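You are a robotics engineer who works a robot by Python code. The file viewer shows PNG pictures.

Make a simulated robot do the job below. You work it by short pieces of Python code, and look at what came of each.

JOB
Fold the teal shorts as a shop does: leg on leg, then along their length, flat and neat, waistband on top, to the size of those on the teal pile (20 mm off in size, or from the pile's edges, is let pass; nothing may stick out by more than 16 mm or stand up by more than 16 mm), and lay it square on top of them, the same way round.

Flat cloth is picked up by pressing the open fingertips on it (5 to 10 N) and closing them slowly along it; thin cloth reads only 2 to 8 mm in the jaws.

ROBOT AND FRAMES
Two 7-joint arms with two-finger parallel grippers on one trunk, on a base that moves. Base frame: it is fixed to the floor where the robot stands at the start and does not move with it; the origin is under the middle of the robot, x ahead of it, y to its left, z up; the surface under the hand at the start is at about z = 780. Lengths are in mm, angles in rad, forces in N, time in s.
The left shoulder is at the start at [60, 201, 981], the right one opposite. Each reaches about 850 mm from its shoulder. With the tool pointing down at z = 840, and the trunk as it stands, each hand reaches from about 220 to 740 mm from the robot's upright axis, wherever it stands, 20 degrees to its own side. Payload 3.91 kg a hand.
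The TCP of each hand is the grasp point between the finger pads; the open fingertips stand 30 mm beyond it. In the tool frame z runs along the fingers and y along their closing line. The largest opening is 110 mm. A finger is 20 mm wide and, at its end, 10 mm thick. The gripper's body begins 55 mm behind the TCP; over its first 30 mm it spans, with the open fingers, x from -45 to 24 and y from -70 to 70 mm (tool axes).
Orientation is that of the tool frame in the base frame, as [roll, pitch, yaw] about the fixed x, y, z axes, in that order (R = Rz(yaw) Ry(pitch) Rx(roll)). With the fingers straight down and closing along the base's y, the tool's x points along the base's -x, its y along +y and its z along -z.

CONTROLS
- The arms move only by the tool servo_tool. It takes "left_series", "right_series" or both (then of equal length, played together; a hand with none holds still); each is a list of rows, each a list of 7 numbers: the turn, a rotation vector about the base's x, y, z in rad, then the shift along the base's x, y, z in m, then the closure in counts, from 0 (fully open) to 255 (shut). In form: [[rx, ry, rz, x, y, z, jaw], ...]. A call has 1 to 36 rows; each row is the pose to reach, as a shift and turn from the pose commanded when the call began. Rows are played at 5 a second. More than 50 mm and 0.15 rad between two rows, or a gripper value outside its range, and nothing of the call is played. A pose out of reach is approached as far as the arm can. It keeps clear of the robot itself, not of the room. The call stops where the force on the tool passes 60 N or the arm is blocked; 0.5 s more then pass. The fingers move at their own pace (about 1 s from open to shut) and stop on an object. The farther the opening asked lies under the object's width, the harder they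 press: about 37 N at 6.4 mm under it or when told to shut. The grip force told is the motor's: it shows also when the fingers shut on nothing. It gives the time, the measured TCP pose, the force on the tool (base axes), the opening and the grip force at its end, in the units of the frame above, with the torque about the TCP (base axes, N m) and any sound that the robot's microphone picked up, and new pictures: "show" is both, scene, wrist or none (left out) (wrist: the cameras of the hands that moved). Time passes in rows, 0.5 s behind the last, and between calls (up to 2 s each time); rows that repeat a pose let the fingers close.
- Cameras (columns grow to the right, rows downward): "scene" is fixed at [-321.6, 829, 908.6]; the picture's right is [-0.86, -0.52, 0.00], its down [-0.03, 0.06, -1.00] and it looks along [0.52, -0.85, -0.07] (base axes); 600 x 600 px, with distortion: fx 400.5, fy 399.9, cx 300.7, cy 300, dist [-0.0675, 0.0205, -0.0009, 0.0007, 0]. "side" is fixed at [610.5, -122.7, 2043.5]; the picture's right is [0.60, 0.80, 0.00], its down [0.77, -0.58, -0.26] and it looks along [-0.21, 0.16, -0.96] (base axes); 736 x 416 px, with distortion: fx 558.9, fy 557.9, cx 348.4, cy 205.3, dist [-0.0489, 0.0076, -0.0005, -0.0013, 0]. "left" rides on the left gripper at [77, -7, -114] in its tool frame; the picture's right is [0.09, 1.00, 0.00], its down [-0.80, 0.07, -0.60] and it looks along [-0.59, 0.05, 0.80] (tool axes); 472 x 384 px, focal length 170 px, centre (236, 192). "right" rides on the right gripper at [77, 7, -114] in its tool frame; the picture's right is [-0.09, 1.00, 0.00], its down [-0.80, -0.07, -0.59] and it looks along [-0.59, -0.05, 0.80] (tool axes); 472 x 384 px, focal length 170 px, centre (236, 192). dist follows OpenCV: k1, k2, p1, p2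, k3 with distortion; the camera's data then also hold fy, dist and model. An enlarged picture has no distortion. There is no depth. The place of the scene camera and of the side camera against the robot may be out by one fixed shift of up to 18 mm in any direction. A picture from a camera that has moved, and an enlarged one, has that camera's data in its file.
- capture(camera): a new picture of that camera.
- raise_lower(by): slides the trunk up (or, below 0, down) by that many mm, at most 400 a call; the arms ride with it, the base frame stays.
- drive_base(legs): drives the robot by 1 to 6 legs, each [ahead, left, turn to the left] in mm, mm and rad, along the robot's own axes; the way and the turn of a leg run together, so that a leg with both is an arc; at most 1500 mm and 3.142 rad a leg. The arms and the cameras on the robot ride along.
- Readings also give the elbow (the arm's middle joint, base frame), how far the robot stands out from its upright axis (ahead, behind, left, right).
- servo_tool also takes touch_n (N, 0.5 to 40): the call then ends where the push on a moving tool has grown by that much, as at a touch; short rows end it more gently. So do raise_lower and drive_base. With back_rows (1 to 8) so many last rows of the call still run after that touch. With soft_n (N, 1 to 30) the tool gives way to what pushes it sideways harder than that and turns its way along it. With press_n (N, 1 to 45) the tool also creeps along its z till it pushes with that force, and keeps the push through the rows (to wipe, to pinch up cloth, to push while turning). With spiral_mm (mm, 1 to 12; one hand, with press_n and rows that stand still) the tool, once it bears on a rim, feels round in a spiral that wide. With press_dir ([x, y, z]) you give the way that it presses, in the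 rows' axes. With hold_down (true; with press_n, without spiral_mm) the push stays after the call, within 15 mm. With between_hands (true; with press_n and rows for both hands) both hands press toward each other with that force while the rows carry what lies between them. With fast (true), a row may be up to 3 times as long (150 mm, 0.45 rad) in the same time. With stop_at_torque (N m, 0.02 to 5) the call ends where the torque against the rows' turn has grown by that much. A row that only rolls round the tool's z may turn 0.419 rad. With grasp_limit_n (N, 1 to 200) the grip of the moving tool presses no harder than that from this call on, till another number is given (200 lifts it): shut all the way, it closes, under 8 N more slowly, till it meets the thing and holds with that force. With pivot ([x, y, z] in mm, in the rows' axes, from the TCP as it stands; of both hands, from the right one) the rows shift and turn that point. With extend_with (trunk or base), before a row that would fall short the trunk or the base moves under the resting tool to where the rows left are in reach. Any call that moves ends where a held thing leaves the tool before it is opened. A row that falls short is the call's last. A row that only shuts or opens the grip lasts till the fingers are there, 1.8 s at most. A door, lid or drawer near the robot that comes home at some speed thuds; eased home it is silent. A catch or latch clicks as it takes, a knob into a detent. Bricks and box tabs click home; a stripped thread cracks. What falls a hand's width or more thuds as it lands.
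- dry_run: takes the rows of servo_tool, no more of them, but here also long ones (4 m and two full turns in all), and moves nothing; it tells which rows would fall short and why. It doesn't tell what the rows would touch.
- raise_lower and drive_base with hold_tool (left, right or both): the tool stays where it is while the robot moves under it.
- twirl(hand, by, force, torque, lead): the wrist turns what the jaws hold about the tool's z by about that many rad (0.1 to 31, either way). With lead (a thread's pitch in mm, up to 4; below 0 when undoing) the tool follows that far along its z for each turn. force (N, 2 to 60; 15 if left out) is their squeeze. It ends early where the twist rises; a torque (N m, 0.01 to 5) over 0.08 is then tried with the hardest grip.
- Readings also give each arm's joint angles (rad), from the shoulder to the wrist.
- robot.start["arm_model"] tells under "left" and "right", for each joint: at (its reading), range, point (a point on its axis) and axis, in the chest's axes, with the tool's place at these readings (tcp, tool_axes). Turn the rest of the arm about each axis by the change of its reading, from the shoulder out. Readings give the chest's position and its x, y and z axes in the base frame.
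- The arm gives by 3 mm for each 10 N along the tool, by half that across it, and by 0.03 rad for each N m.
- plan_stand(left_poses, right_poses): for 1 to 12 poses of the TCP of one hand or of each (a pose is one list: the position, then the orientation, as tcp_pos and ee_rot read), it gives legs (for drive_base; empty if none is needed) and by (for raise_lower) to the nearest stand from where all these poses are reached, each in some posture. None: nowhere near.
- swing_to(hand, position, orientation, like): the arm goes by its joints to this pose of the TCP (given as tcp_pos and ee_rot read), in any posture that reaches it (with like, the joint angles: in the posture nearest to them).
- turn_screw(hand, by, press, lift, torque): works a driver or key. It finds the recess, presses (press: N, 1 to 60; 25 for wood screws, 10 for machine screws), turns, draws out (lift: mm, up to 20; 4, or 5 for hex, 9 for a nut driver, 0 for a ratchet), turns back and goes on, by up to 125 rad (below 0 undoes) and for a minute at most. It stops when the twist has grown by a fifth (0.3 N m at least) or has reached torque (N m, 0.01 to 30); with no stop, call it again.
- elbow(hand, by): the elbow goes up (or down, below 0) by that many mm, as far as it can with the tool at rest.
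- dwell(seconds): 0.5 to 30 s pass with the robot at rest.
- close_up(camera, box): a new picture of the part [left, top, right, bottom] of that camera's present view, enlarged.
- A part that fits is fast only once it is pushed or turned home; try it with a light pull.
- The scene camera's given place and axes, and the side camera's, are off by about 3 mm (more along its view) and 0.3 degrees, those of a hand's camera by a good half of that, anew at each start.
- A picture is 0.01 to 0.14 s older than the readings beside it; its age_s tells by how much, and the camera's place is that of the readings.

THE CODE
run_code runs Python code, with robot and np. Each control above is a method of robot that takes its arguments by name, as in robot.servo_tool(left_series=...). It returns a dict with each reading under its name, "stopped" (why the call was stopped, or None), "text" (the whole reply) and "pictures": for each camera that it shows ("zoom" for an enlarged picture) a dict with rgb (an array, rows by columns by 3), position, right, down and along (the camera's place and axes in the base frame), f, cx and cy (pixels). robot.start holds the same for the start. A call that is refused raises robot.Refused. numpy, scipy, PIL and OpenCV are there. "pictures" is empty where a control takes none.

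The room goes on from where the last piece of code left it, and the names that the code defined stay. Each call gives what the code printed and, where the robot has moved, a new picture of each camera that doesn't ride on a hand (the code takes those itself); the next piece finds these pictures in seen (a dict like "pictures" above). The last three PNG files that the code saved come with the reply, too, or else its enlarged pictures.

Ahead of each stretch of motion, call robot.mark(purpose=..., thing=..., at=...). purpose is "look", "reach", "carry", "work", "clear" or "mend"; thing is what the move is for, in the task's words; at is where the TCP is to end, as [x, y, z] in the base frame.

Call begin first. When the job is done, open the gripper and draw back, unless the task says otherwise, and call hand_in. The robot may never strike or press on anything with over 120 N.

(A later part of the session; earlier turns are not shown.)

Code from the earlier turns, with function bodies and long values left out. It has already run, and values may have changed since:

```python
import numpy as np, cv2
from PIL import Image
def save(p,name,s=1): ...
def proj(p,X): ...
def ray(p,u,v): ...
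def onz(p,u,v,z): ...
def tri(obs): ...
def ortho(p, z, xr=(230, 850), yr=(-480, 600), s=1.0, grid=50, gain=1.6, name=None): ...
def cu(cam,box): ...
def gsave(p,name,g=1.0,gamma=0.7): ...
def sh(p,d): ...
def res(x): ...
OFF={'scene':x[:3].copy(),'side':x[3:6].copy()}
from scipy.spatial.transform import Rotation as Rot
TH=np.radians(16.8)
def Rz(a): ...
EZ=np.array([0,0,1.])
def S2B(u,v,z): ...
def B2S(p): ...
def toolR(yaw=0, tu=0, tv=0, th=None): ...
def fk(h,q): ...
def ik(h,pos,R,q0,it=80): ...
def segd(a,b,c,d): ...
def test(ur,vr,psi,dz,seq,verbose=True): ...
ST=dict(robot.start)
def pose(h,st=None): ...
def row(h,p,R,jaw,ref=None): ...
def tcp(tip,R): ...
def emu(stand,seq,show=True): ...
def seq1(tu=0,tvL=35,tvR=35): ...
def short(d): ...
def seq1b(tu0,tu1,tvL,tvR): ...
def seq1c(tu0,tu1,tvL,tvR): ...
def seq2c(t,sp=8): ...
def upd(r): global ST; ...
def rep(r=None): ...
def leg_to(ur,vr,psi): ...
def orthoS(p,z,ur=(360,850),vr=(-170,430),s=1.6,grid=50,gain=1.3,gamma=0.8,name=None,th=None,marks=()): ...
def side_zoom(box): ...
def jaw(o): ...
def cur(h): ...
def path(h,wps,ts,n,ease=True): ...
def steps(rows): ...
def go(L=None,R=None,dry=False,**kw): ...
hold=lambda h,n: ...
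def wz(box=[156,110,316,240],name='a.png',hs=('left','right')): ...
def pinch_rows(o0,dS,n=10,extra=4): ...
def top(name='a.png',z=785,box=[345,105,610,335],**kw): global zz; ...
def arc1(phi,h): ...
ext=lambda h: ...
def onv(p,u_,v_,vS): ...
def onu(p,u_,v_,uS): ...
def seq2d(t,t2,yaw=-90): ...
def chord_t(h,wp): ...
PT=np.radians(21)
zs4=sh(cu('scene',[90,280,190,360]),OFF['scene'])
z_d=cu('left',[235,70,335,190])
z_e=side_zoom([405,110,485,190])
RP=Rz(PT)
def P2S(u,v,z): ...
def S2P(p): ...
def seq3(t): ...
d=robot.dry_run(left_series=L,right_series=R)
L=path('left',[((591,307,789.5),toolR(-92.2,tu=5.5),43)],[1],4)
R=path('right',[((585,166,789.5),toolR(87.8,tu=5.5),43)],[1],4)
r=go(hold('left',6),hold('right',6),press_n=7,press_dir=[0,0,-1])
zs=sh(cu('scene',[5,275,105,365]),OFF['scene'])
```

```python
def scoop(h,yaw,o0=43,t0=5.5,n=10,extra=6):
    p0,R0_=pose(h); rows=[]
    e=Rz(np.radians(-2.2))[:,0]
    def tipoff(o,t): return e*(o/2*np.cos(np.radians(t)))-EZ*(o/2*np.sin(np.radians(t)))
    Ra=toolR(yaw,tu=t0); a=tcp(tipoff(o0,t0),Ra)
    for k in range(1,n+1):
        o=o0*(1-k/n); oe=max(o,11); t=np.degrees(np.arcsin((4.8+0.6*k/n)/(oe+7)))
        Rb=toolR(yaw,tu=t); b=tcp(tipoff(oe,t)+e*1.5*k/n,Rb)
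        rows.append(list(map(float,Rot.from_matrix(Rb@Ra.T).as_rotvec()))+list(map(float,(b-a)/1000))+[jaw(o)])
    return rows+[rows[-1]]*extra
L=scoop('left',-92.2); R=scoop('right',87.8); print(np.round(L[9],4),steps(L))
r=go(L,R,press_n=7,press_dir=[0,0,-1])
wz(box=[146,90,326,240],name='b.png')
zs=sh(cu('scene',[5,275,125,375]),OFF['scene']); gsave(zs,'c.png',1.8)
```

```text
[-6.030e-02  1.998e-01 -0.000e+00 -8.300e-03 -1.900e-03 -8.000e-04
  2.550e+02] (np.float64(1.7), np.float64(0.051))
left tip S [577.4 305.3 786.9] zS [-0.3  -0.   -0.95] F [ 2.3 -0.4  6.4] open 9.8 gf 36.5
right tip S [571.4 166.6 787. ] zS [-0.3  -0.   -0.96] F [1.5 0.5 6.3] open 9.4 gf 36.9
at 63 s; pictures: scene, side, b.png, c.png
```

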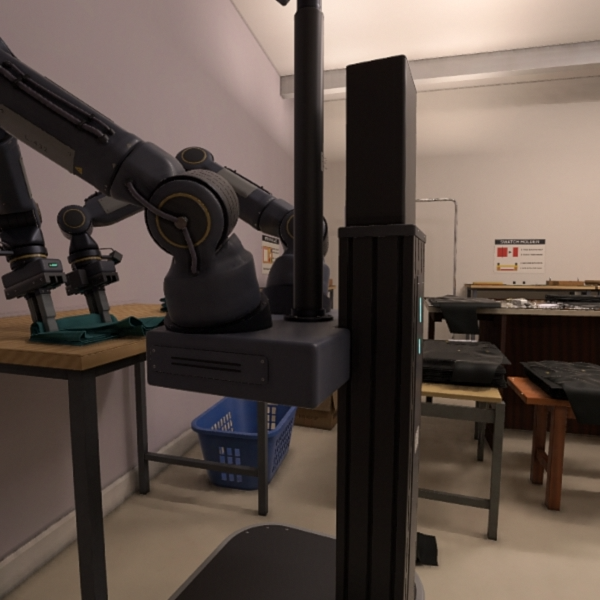

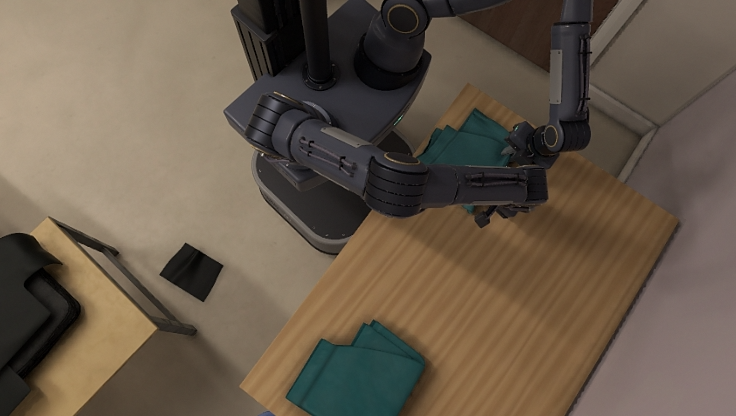

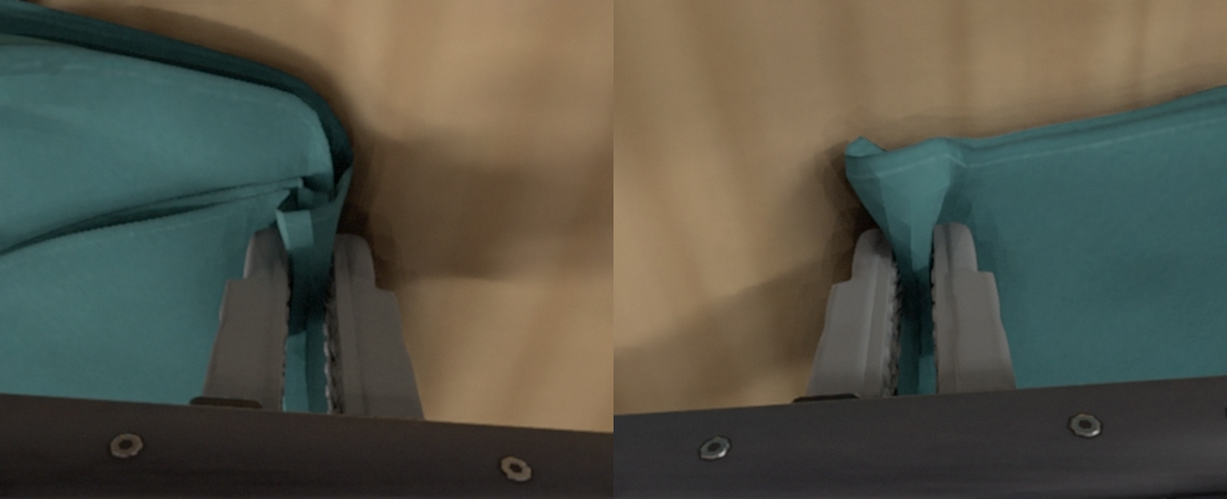

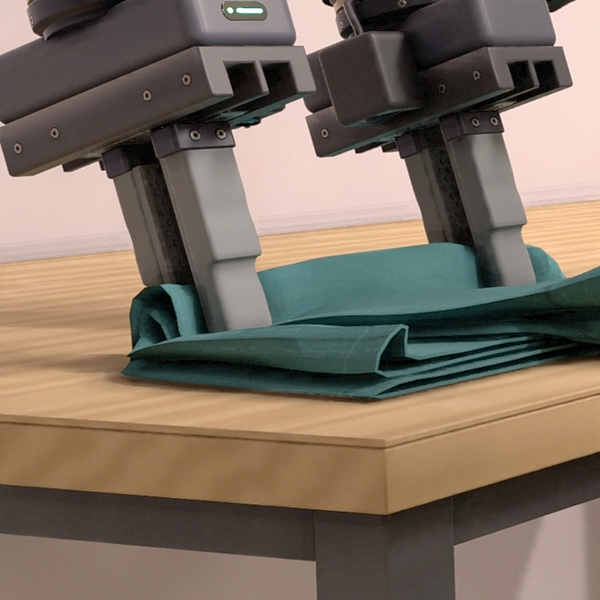

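```python
def pair(u,v,z,tu,o=0,a=-2.2,half=69.4):
    e=Rz(np.radians(a))[:,1]*half
    return ((u+e[0],v+e[1],z),toolR(-90+a,tu=tu),o),((u-e[0],v-e[1],z),toolR(90+a,tu=tu),o)
W=[pair(560,236.5,850,14),pair(533,237.5,900,9),pair(505,238.5,930,5)]
wl=[w[0] for w in W]; wr=[w[1] for w in W]; ts=chord_t('left',wl)
L=path('left',wl,ts,14); R=path('right',wr,ts,14)
d=robot.dry_run(left_series=L,right_series=R); print(steps(L),d['text'])
if short(d)=='OK':
    robot.mark(purpose='carry',thing='folded teal shorts, to the teal pile',at=list(map(float,S2B(*P2S(635,-360,870)))))
    r=go(L,R)
    zs=sh(cu('scene',[0,220,170,380]),OFF['scene']); gsave(zs,'a.png',1.8)
    if ST['left_opening']>4 and ST['right_opening']>4:
        r=upd(robot.raise_lower(by=100)); rep(r)
    wz(box=[100,30,372,280],name='b.png')
    zs=sh(cu('scene',[0,190,180,370]),OFF['scene']); gsave(zs,'c.png',1.8)
```

```text
(np.float64(15.4), np.float64(0.024)) every row is in reach
left tip S [507.  307.5 926.9] zS [-0.09  0.   -1.  ] F [-0.7 -0.8  0. ] open 9.8 gf 35.1
right tip S [500.7 169.2 927.3] zS [-0.09 -0.   -1.  ] F [-0.3  0.9 -1.2] open 8.5 gf 34.6
left tip S [ 508.3  307.7 1025.9] zS [-0.09  0.01 -1.  ] F [-1.  -1.3 -0.5] open 9.8 gf 35.1
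right tip S [ 500.4  167.4 1026.1] zS [-0.09 -0.   -1.  ] F [ 0.7  2.  -0.1] open 8.5 gf 34.1
at 70 s; pictures: scene, side, a.png, b.png, c.png
```

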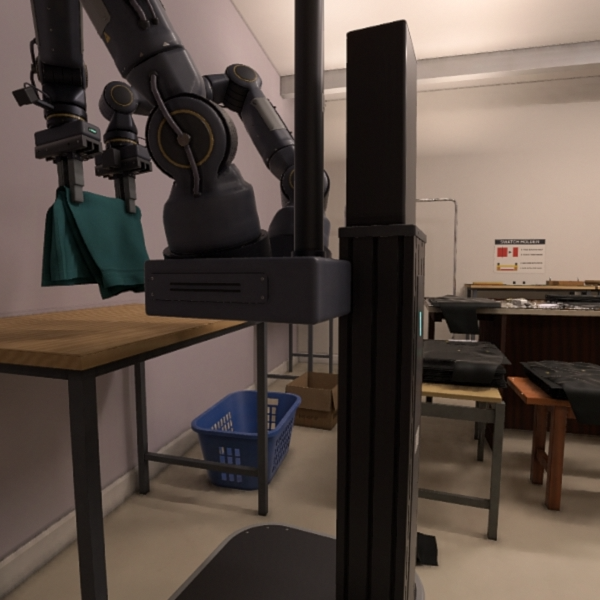

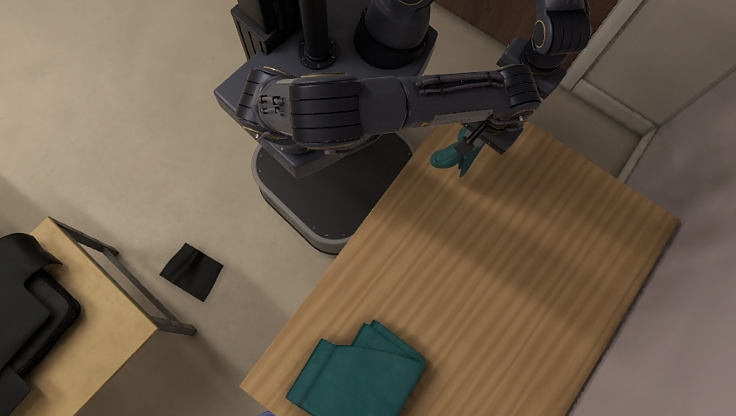

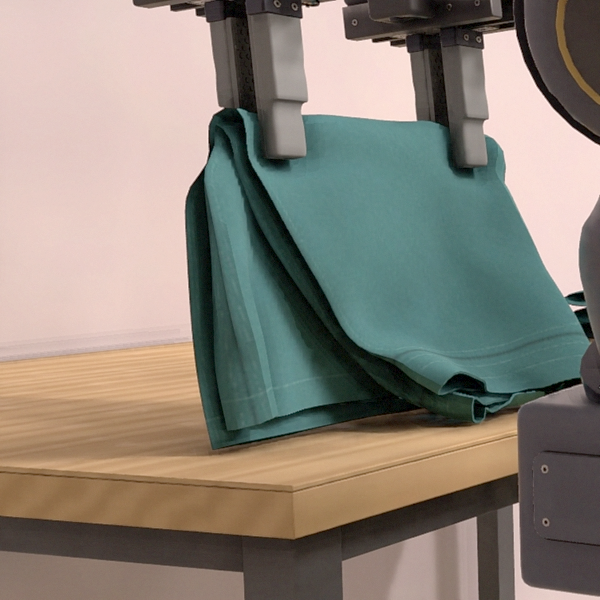

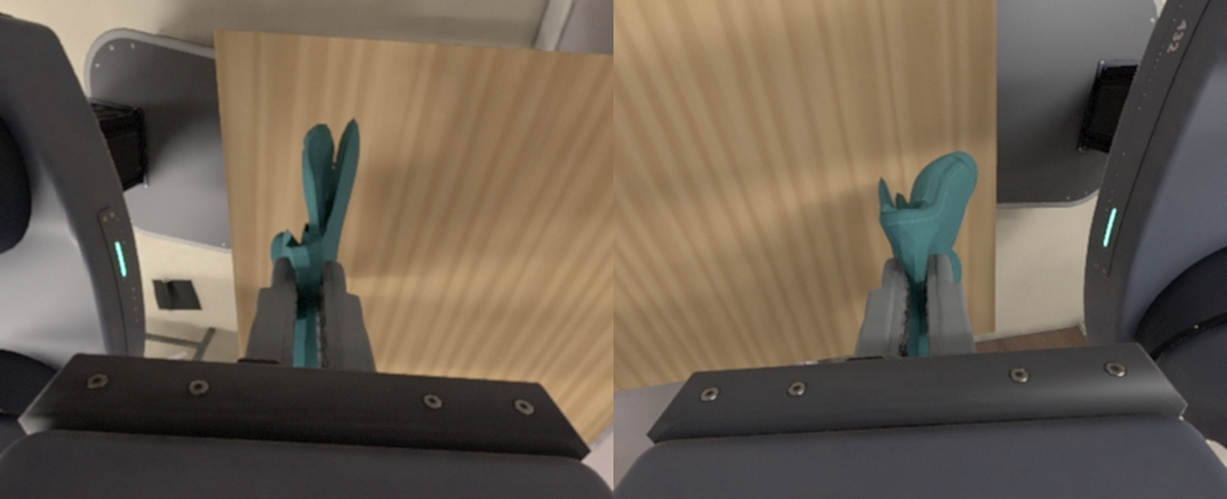

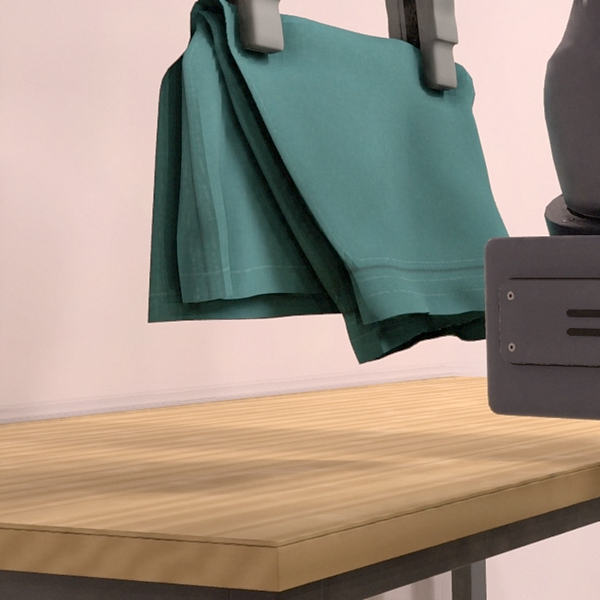

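```python
for nm,px,v_ in[('outer hem',(148,322),358),('inner hem',(183,302),354),('waist top pair',(364,323),272),('waist under pair',(360,364),258),('fold top',(205,0),333)]:
    X=onv(zs,*px,v_); print(nm,X.round(1),'below tips',round(1026-X[2],1))
zs5=sh(cu('scene',[30,170,160,310]),OFF['scene']); gsave(zs5,'a.png',1.8)
z_f=side_zoom([420,110,520,190]); gsave(z_f,'b.png',1.3)
print(B2S([*ST['robot x, y, heading'][:2],0]),ST['chest position'],ST['trunk travel left (down, up)'])
```

```text
outer hem [527.3 358.  875.4] below tips 150.6
inner hem [508.5 354.  885.8] below tips 140.2
waist top pair [468.2 272.  872.6] below tips 153.4
waist under pair [483.9 258.  847.9] below tips 178.1
fold top [ 508.3  333.  1044.4] below tips -18.4
[125.79487517 197.99166493   0.        ] [68.3, 225.0, 1087.2] [-530.0, 60.0]
at 71 s; pictures: a.png, b.png
```

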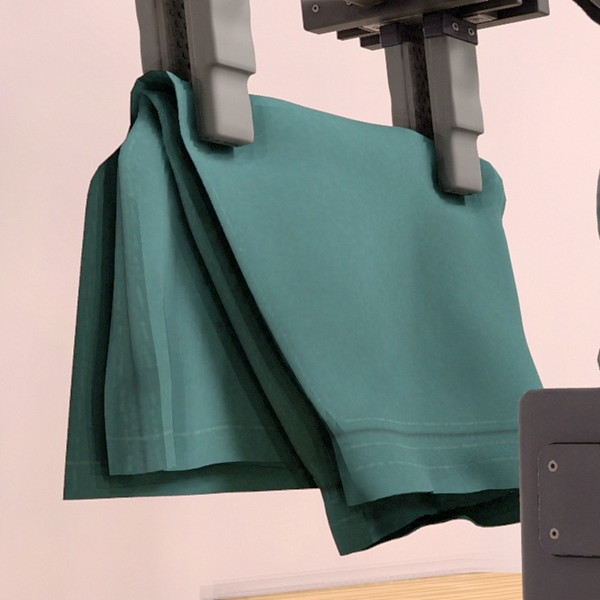

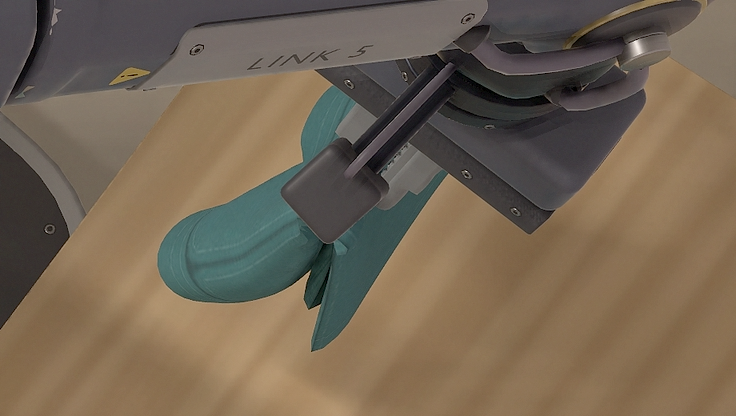

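```python
lg=leg_to(190,-50,-11); print(lg)
r=upd(robot.drive_base(legs=[lg])); rep(r); print(B2S([*ST['robot x, y, heading'][:2],0]),np.degrees(ST['robot x, y, heading'][2]-TH))
VP=-361.0
def pp(u,z,tu,o=0,v=None,da=0,half=69.8):
    c=P2S(u,VP if v is None else v,z)
    return pair(c[0],c[1],z,tu,o,a=4.2+da,half=half)
def both(W,n,ts=None,ease=True):
    wl=[w[0] for w in W]; wr=[w[1] for w in W]
    if ts is None: ts=chord_t('left',wl)
    return path('left',wl,ts,n,ease),path('right',wr,ts,n,ease)
def exrows(W): 
    return [row('left',tcp(*w[0][:2]),w[0][1],jaw(w[0][2])) for w in W],[row('right',tcp(*w[1][:2]),w[1][1],jaw(w[1][2])) for w in W]
L,R=both([pp(470,1015,-3)],16)
eL,eR=exrows([pp(495,973,-8),pp(535,966,-8),pp(590,905,5),pp(635,840,20),pp(690,850,12,35)])
d=robot.dry_run(left_series=L+eL,right_series=R+eR); print(steps(L),d['text'])
if r['stopped'] is None and short(d)=='OK':
    r=go(L,R); wz(box=[100,30,372,280],name='b.png')
    zq=side_zoom([270,296,450,416]); gsave(zq,'a.png',1.3)
```

```text
[104.21902212274907, -234.04228254338378, -0.052770903384328854]
left tip S [ 576.1   41.6 1026.9] zS [-0.09  0.01 -1.  ] F [-0.4  0.1  0.2] open 9.8 gf 35.4
right tip S [ 561.3  -98.9 1027. ] zS [-0.09  0.   -1.  ] F [ 0.2  1.3 -0.5] open 8.5 gf 34.7
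[191.01062837 -54.1179254    0.        ] -11.299605166744099
(np.float64(24.7), np.float64(0.017)) every row is in reach
left tip S [ 489.5 -257.8 1015.4] zS [ 0.05  0.   -1.  ] F [ 0.8  0.5 -0.9] open 9.6 gf 35.3
right tip S [ 500.6 -395.4 1014. ] zS [ 0.05 -0.   -1.  ] F [ 0.   0.  -1.2] open 8.3 gf 34.1
at 78 s; pictures: scene, side, b.png, a.png
```

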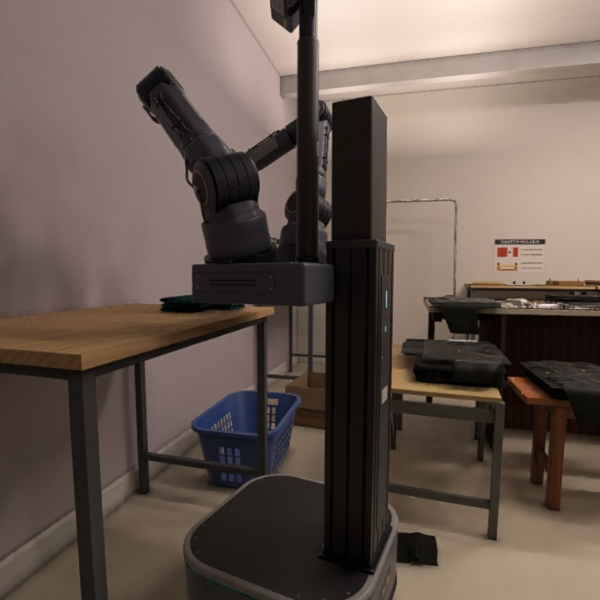

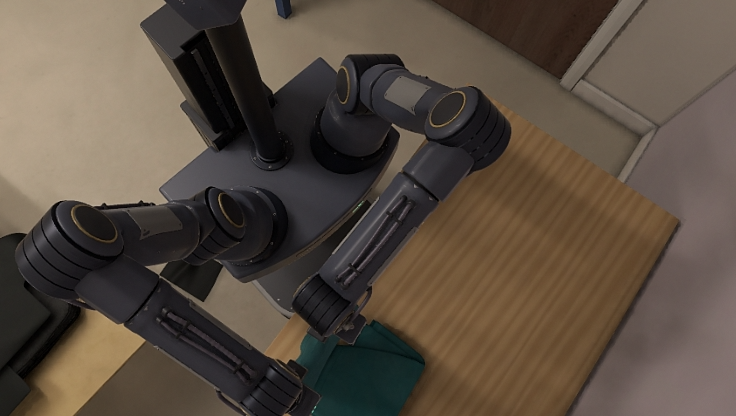

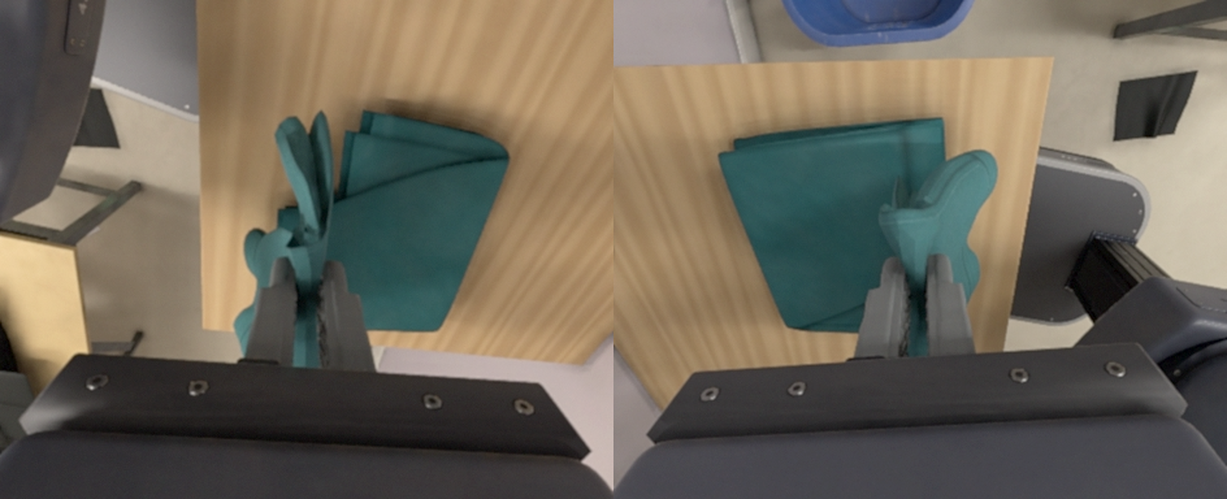

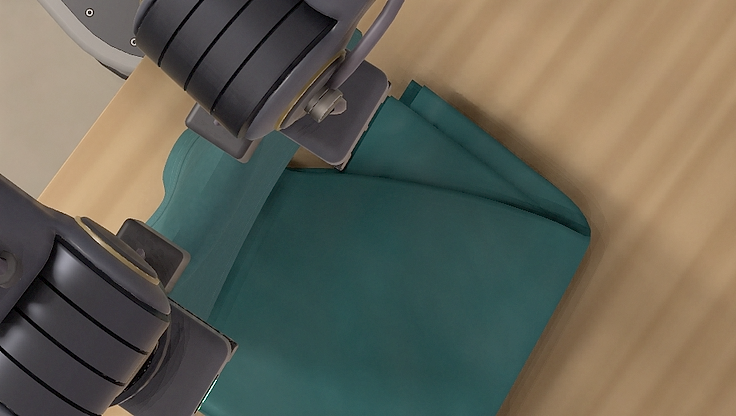

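```python
ql=cu('left',[180,60,350,240]); qr=cu('right',[135,70,335,240])
def up(p,name,s=2,g=1.4):
    im=(np.clip(np.asarray(p['rgb'])/255.*g,0,1)**.75*255).astype(np.uint8)
    Image.fromarray(im).resize((im.shape[1]*s,im.shape[0]*s),Image.LANCZOS).save(name)
up(ql,'a.png'); up(qr,'b.png')
a=orthoS(ql,819,ur=(400,700),vr=(-510,-200),s=1.8,grid=20,th=PT); b=orthoS(qr,819,ur=(400,700),vr=(-510,-200),s=1.8,grid=20,th=PT)
Image.fromarray(np.hstack([a,b])).save('c.png')
```

```text
at 78 s; pictures: a.png, b.png, c.png
```

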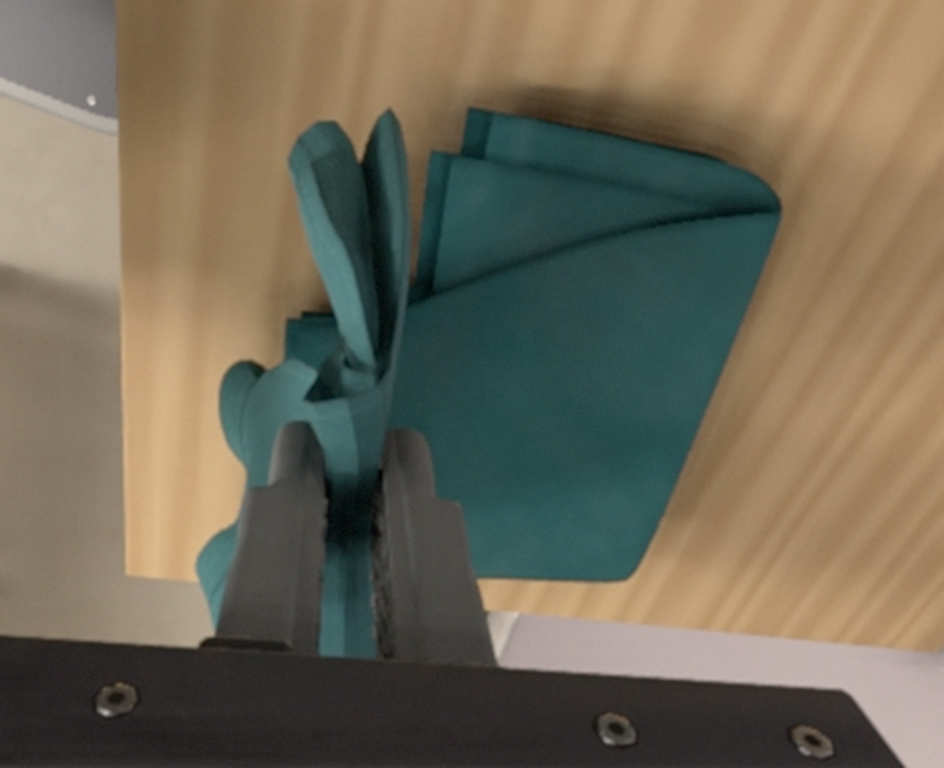

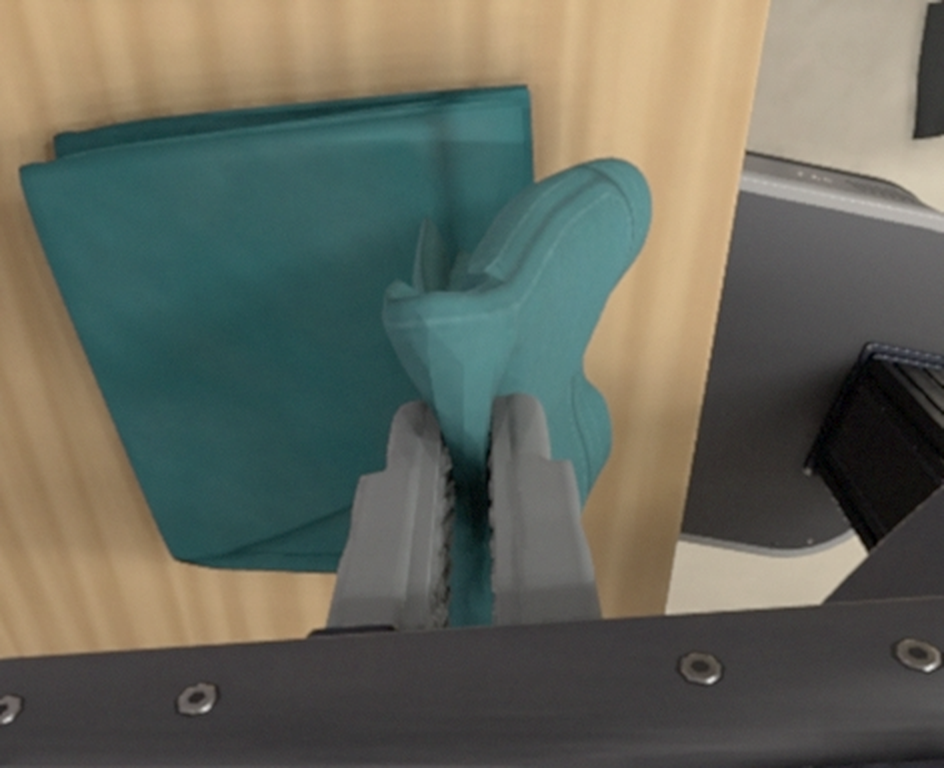

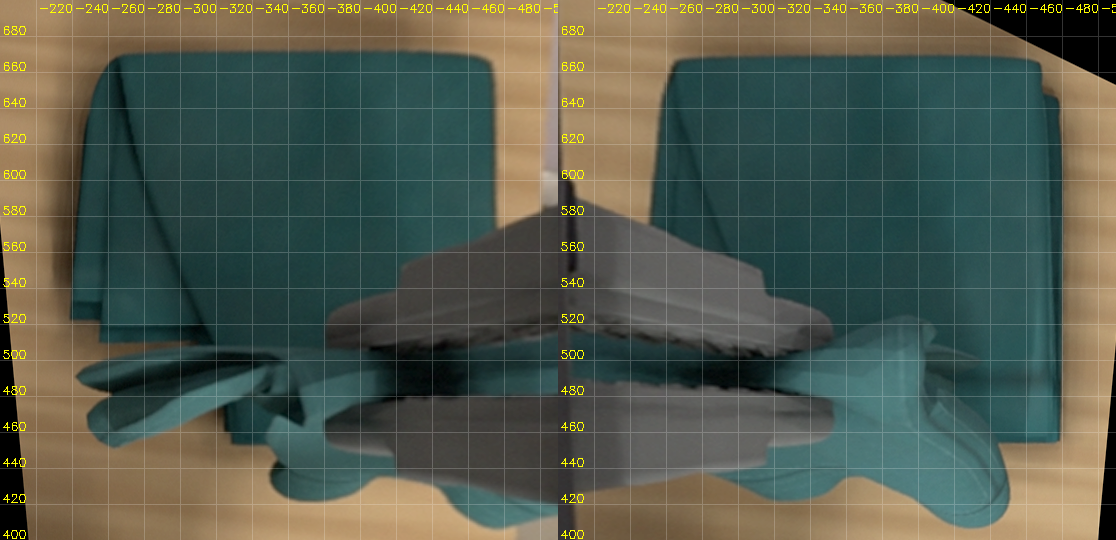

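```python
def rp():
    for h in('left','right'):
        p,R_=pose(h); print(h,'tip P',(RP.T@(p+30*R_[:,2])).round(1))
def look2(box=[130,40,340,240]):
    wz(box=box,name='b.png')
    global zq,zs
    zq=side_zoom([270,296,450,416]); gsave(zq,'a.png',1.3)
    zs=sh(cu('scene',[140,240,240,330]),OFF['scene']); gsave(zs,'c.png',2.0)
L,R=both([pp(482,988,-6),pp(499,973,-8),pp(527,966,-8)],10)
r=go(L,R); rp(); look2()
```

```text
left tip S [ 546.4 -252.   964.6] zS [ 0.14  0.   -0.99] F [-0.  -0.7 -1.7] open 9.6 gf 35.0
right tip S [ 556.9 -391.   966.6] zS [ 0.14  0.   -0.99] F [-0.2  0.9 -0.8] open 8.3 gf 34.1
left tip P [ 526.5 -291.4  964.6]
right tip P [ 526.8 -430.7  966.6]
at 81 s; pictures: scene, side, b.png, a.png, c.png
```

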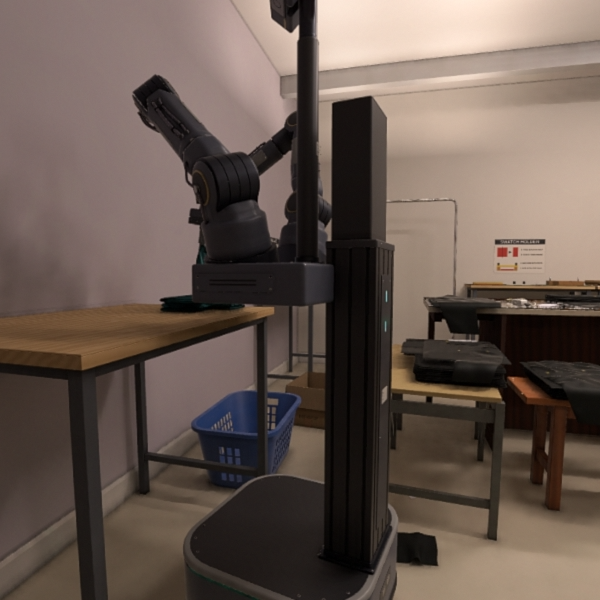

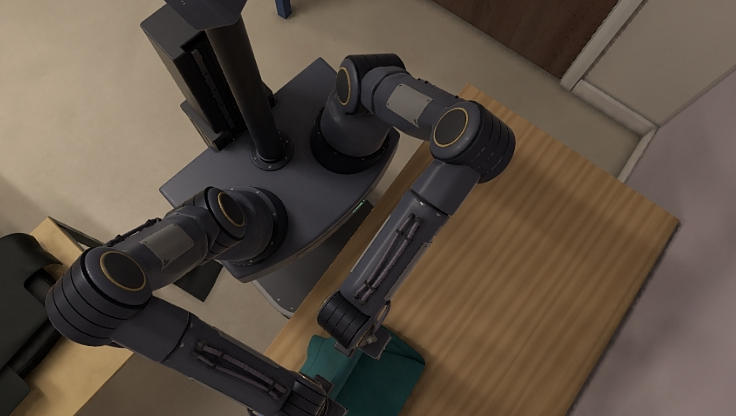

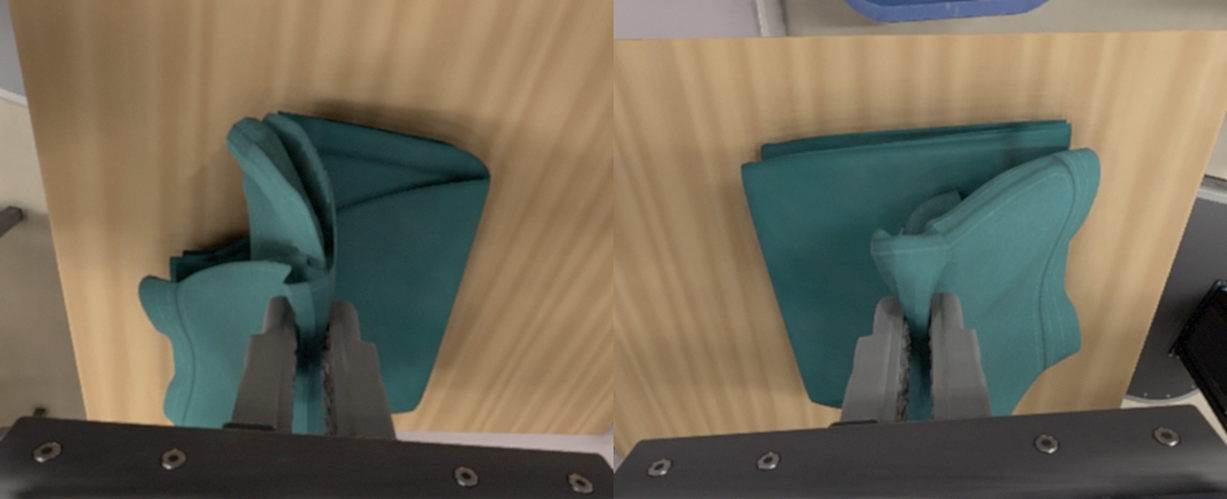

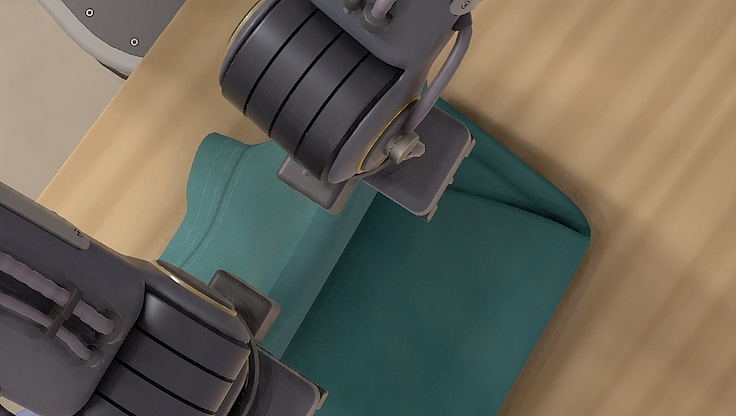

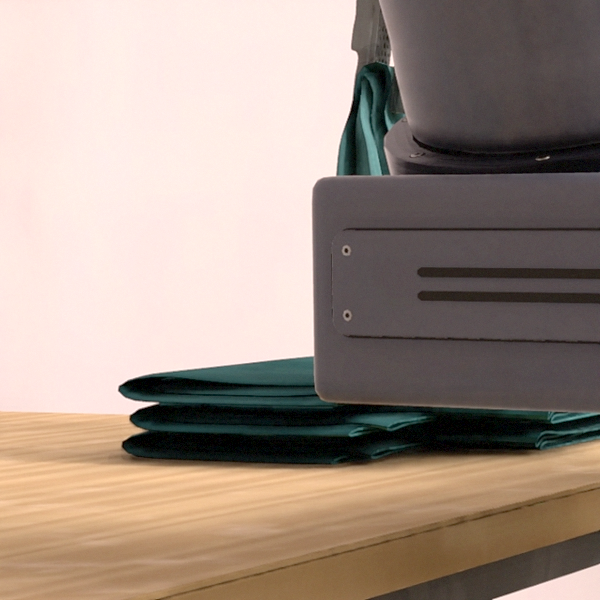

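```python
def orthoP2(z=825,name='c.png',ur=(400,700),vr=(-510,-200),s=2.0,side=True):
    ims=[]
    for h in('left','right'):
        q=robot.capture(camera=h)['pictures'][h]
        c=proj(q,np.array([RP@np.array([u,v,z]) for u in (430,690) for v in(-490,-225)]))
        box=[int(max(0,c[:,0].min())),int(max(0,c[:,1].min())),int(min(472,c[:,0].max())),int(min(384,c[:,1].max()))]
        q=cu(h,box); globals()['q_'+h]=q
        ims.append(orthoS(q,z,ur=ur,vr=vr,s=s,grid=20,th=PT,gain=1.5))
    Image.fromarray(np.hstack(ims)).save(name)
orthoP2()
up(cu('left',[160,60,280,200]),'a.png'); 
orthoS(zq,828,ur=(400,700),vr=(-510,-200),s=2.5,grid=20,th=PT,name='b.png')
```

```text
at 81 s; pictures: c.png, a.png, b.png
```

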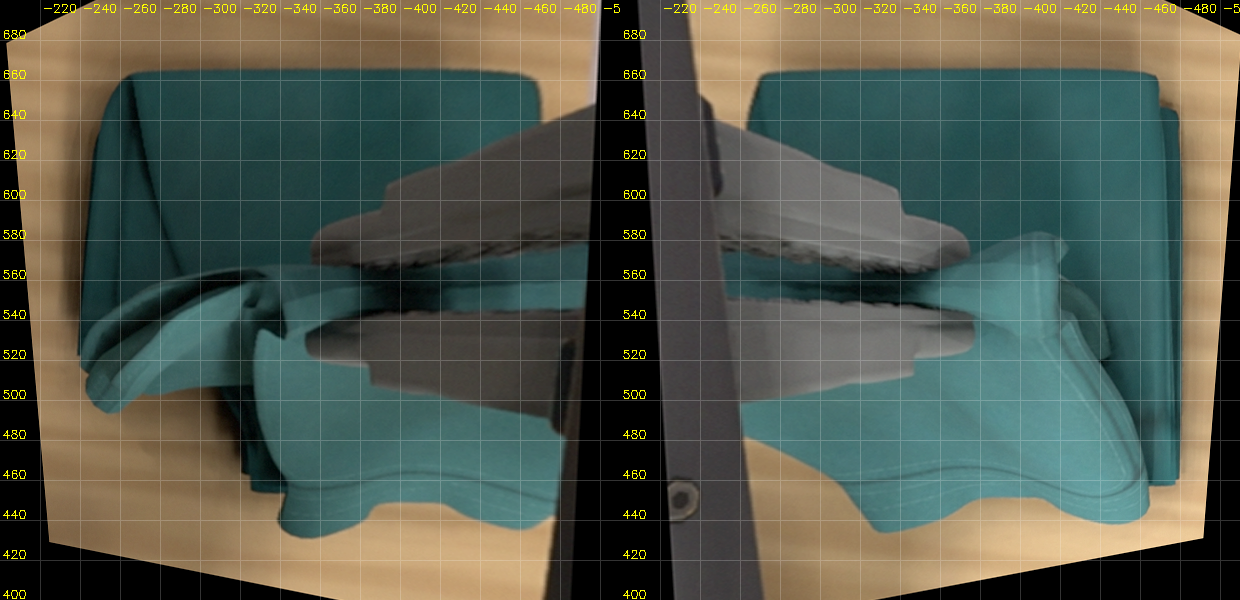

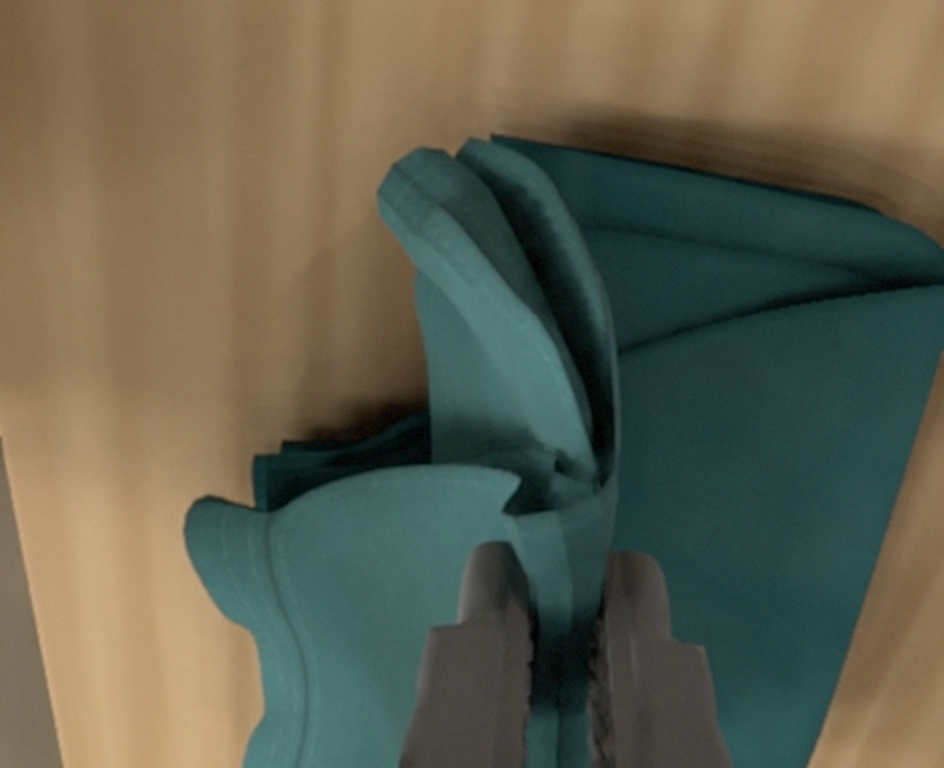

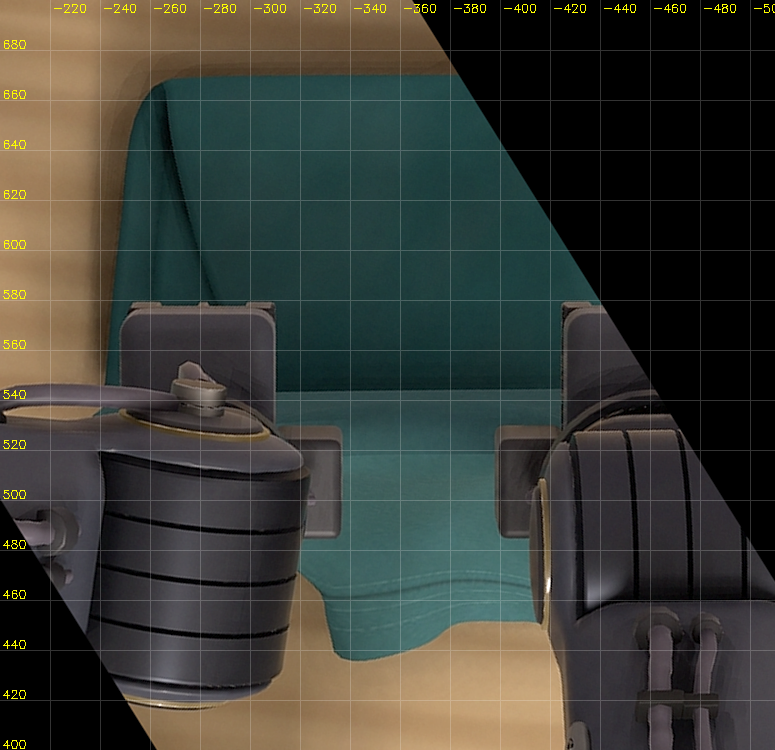

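```python
L,R=both([pp(546,956,-7),pp(567,936,-4),pp(592,905,2),pp(606,884,6)],11)
r=go(L,R); rp(); look2(box=[90,50,340,250]); orthoP2(z=828,name='a.png')
```

```text
left tip S [ 625.3 -245.9  884.9] zS [-0.1  -0.   -0.99] F [-0.4 -0.4  0.1] open 9.7 gf 35.4
right tip S [ 635.6 -385.8  884.1] zS [-0.1  -0.   -0.99] F [ 0.5  0.3 -0.5] open 8.2 gf 33.9
left tip P [ 605.6 -291.1  884.9]
right tip P [ 605.7 -431.3  884.1]
at 83 s; pictures: scene, side, b.png, c.png, a.png
```

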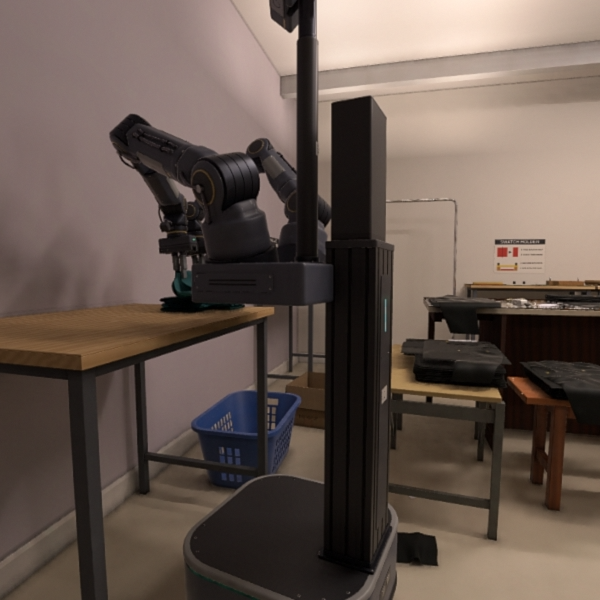

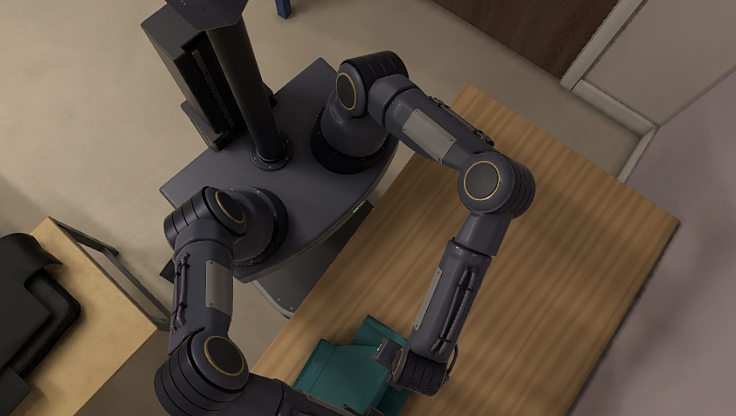

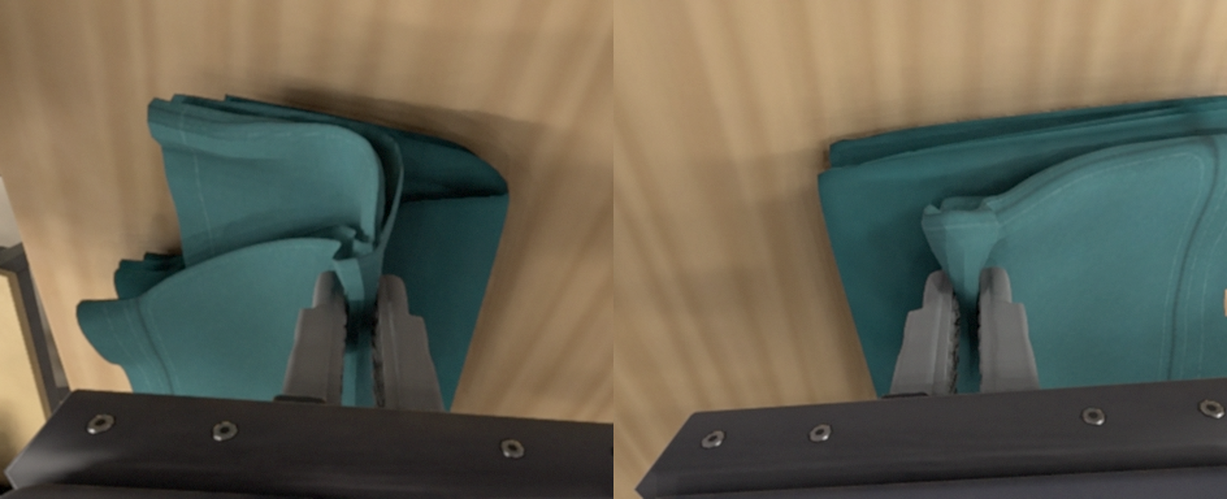

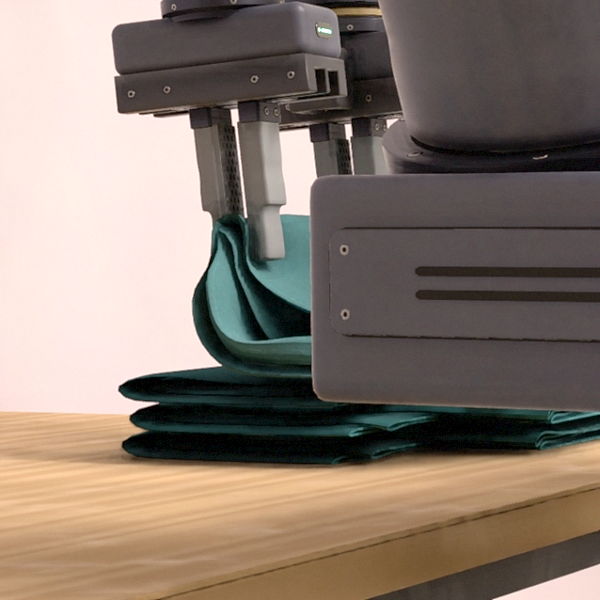

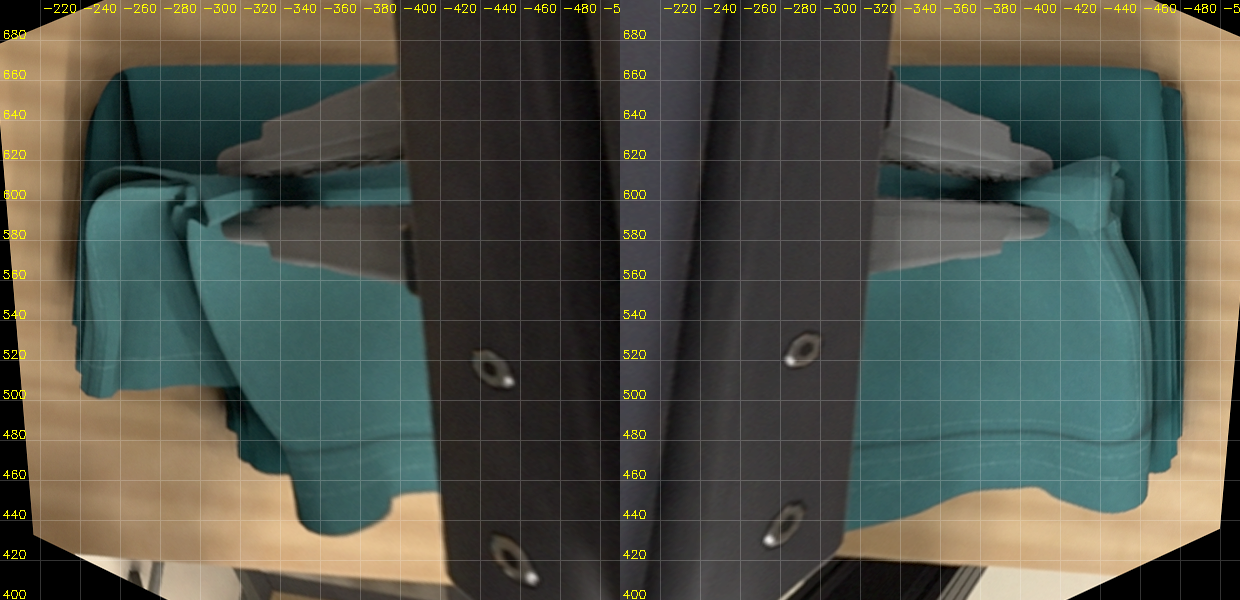

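```python
orthoS(zq,835,ur=(400,700),vr=(-510,-200),s=2.8,grid=20,th=PT,name='a.png',marks=[[(454,-240),(671,-240),(671,-477),(454,-477)]])
up(cu('left',[70,100,200,260]),'b.png'); up(cu('right',[280,70,420,240]),'c.png')
```

```text
at 83 s; pictures: a.png, b.png, c.png
```

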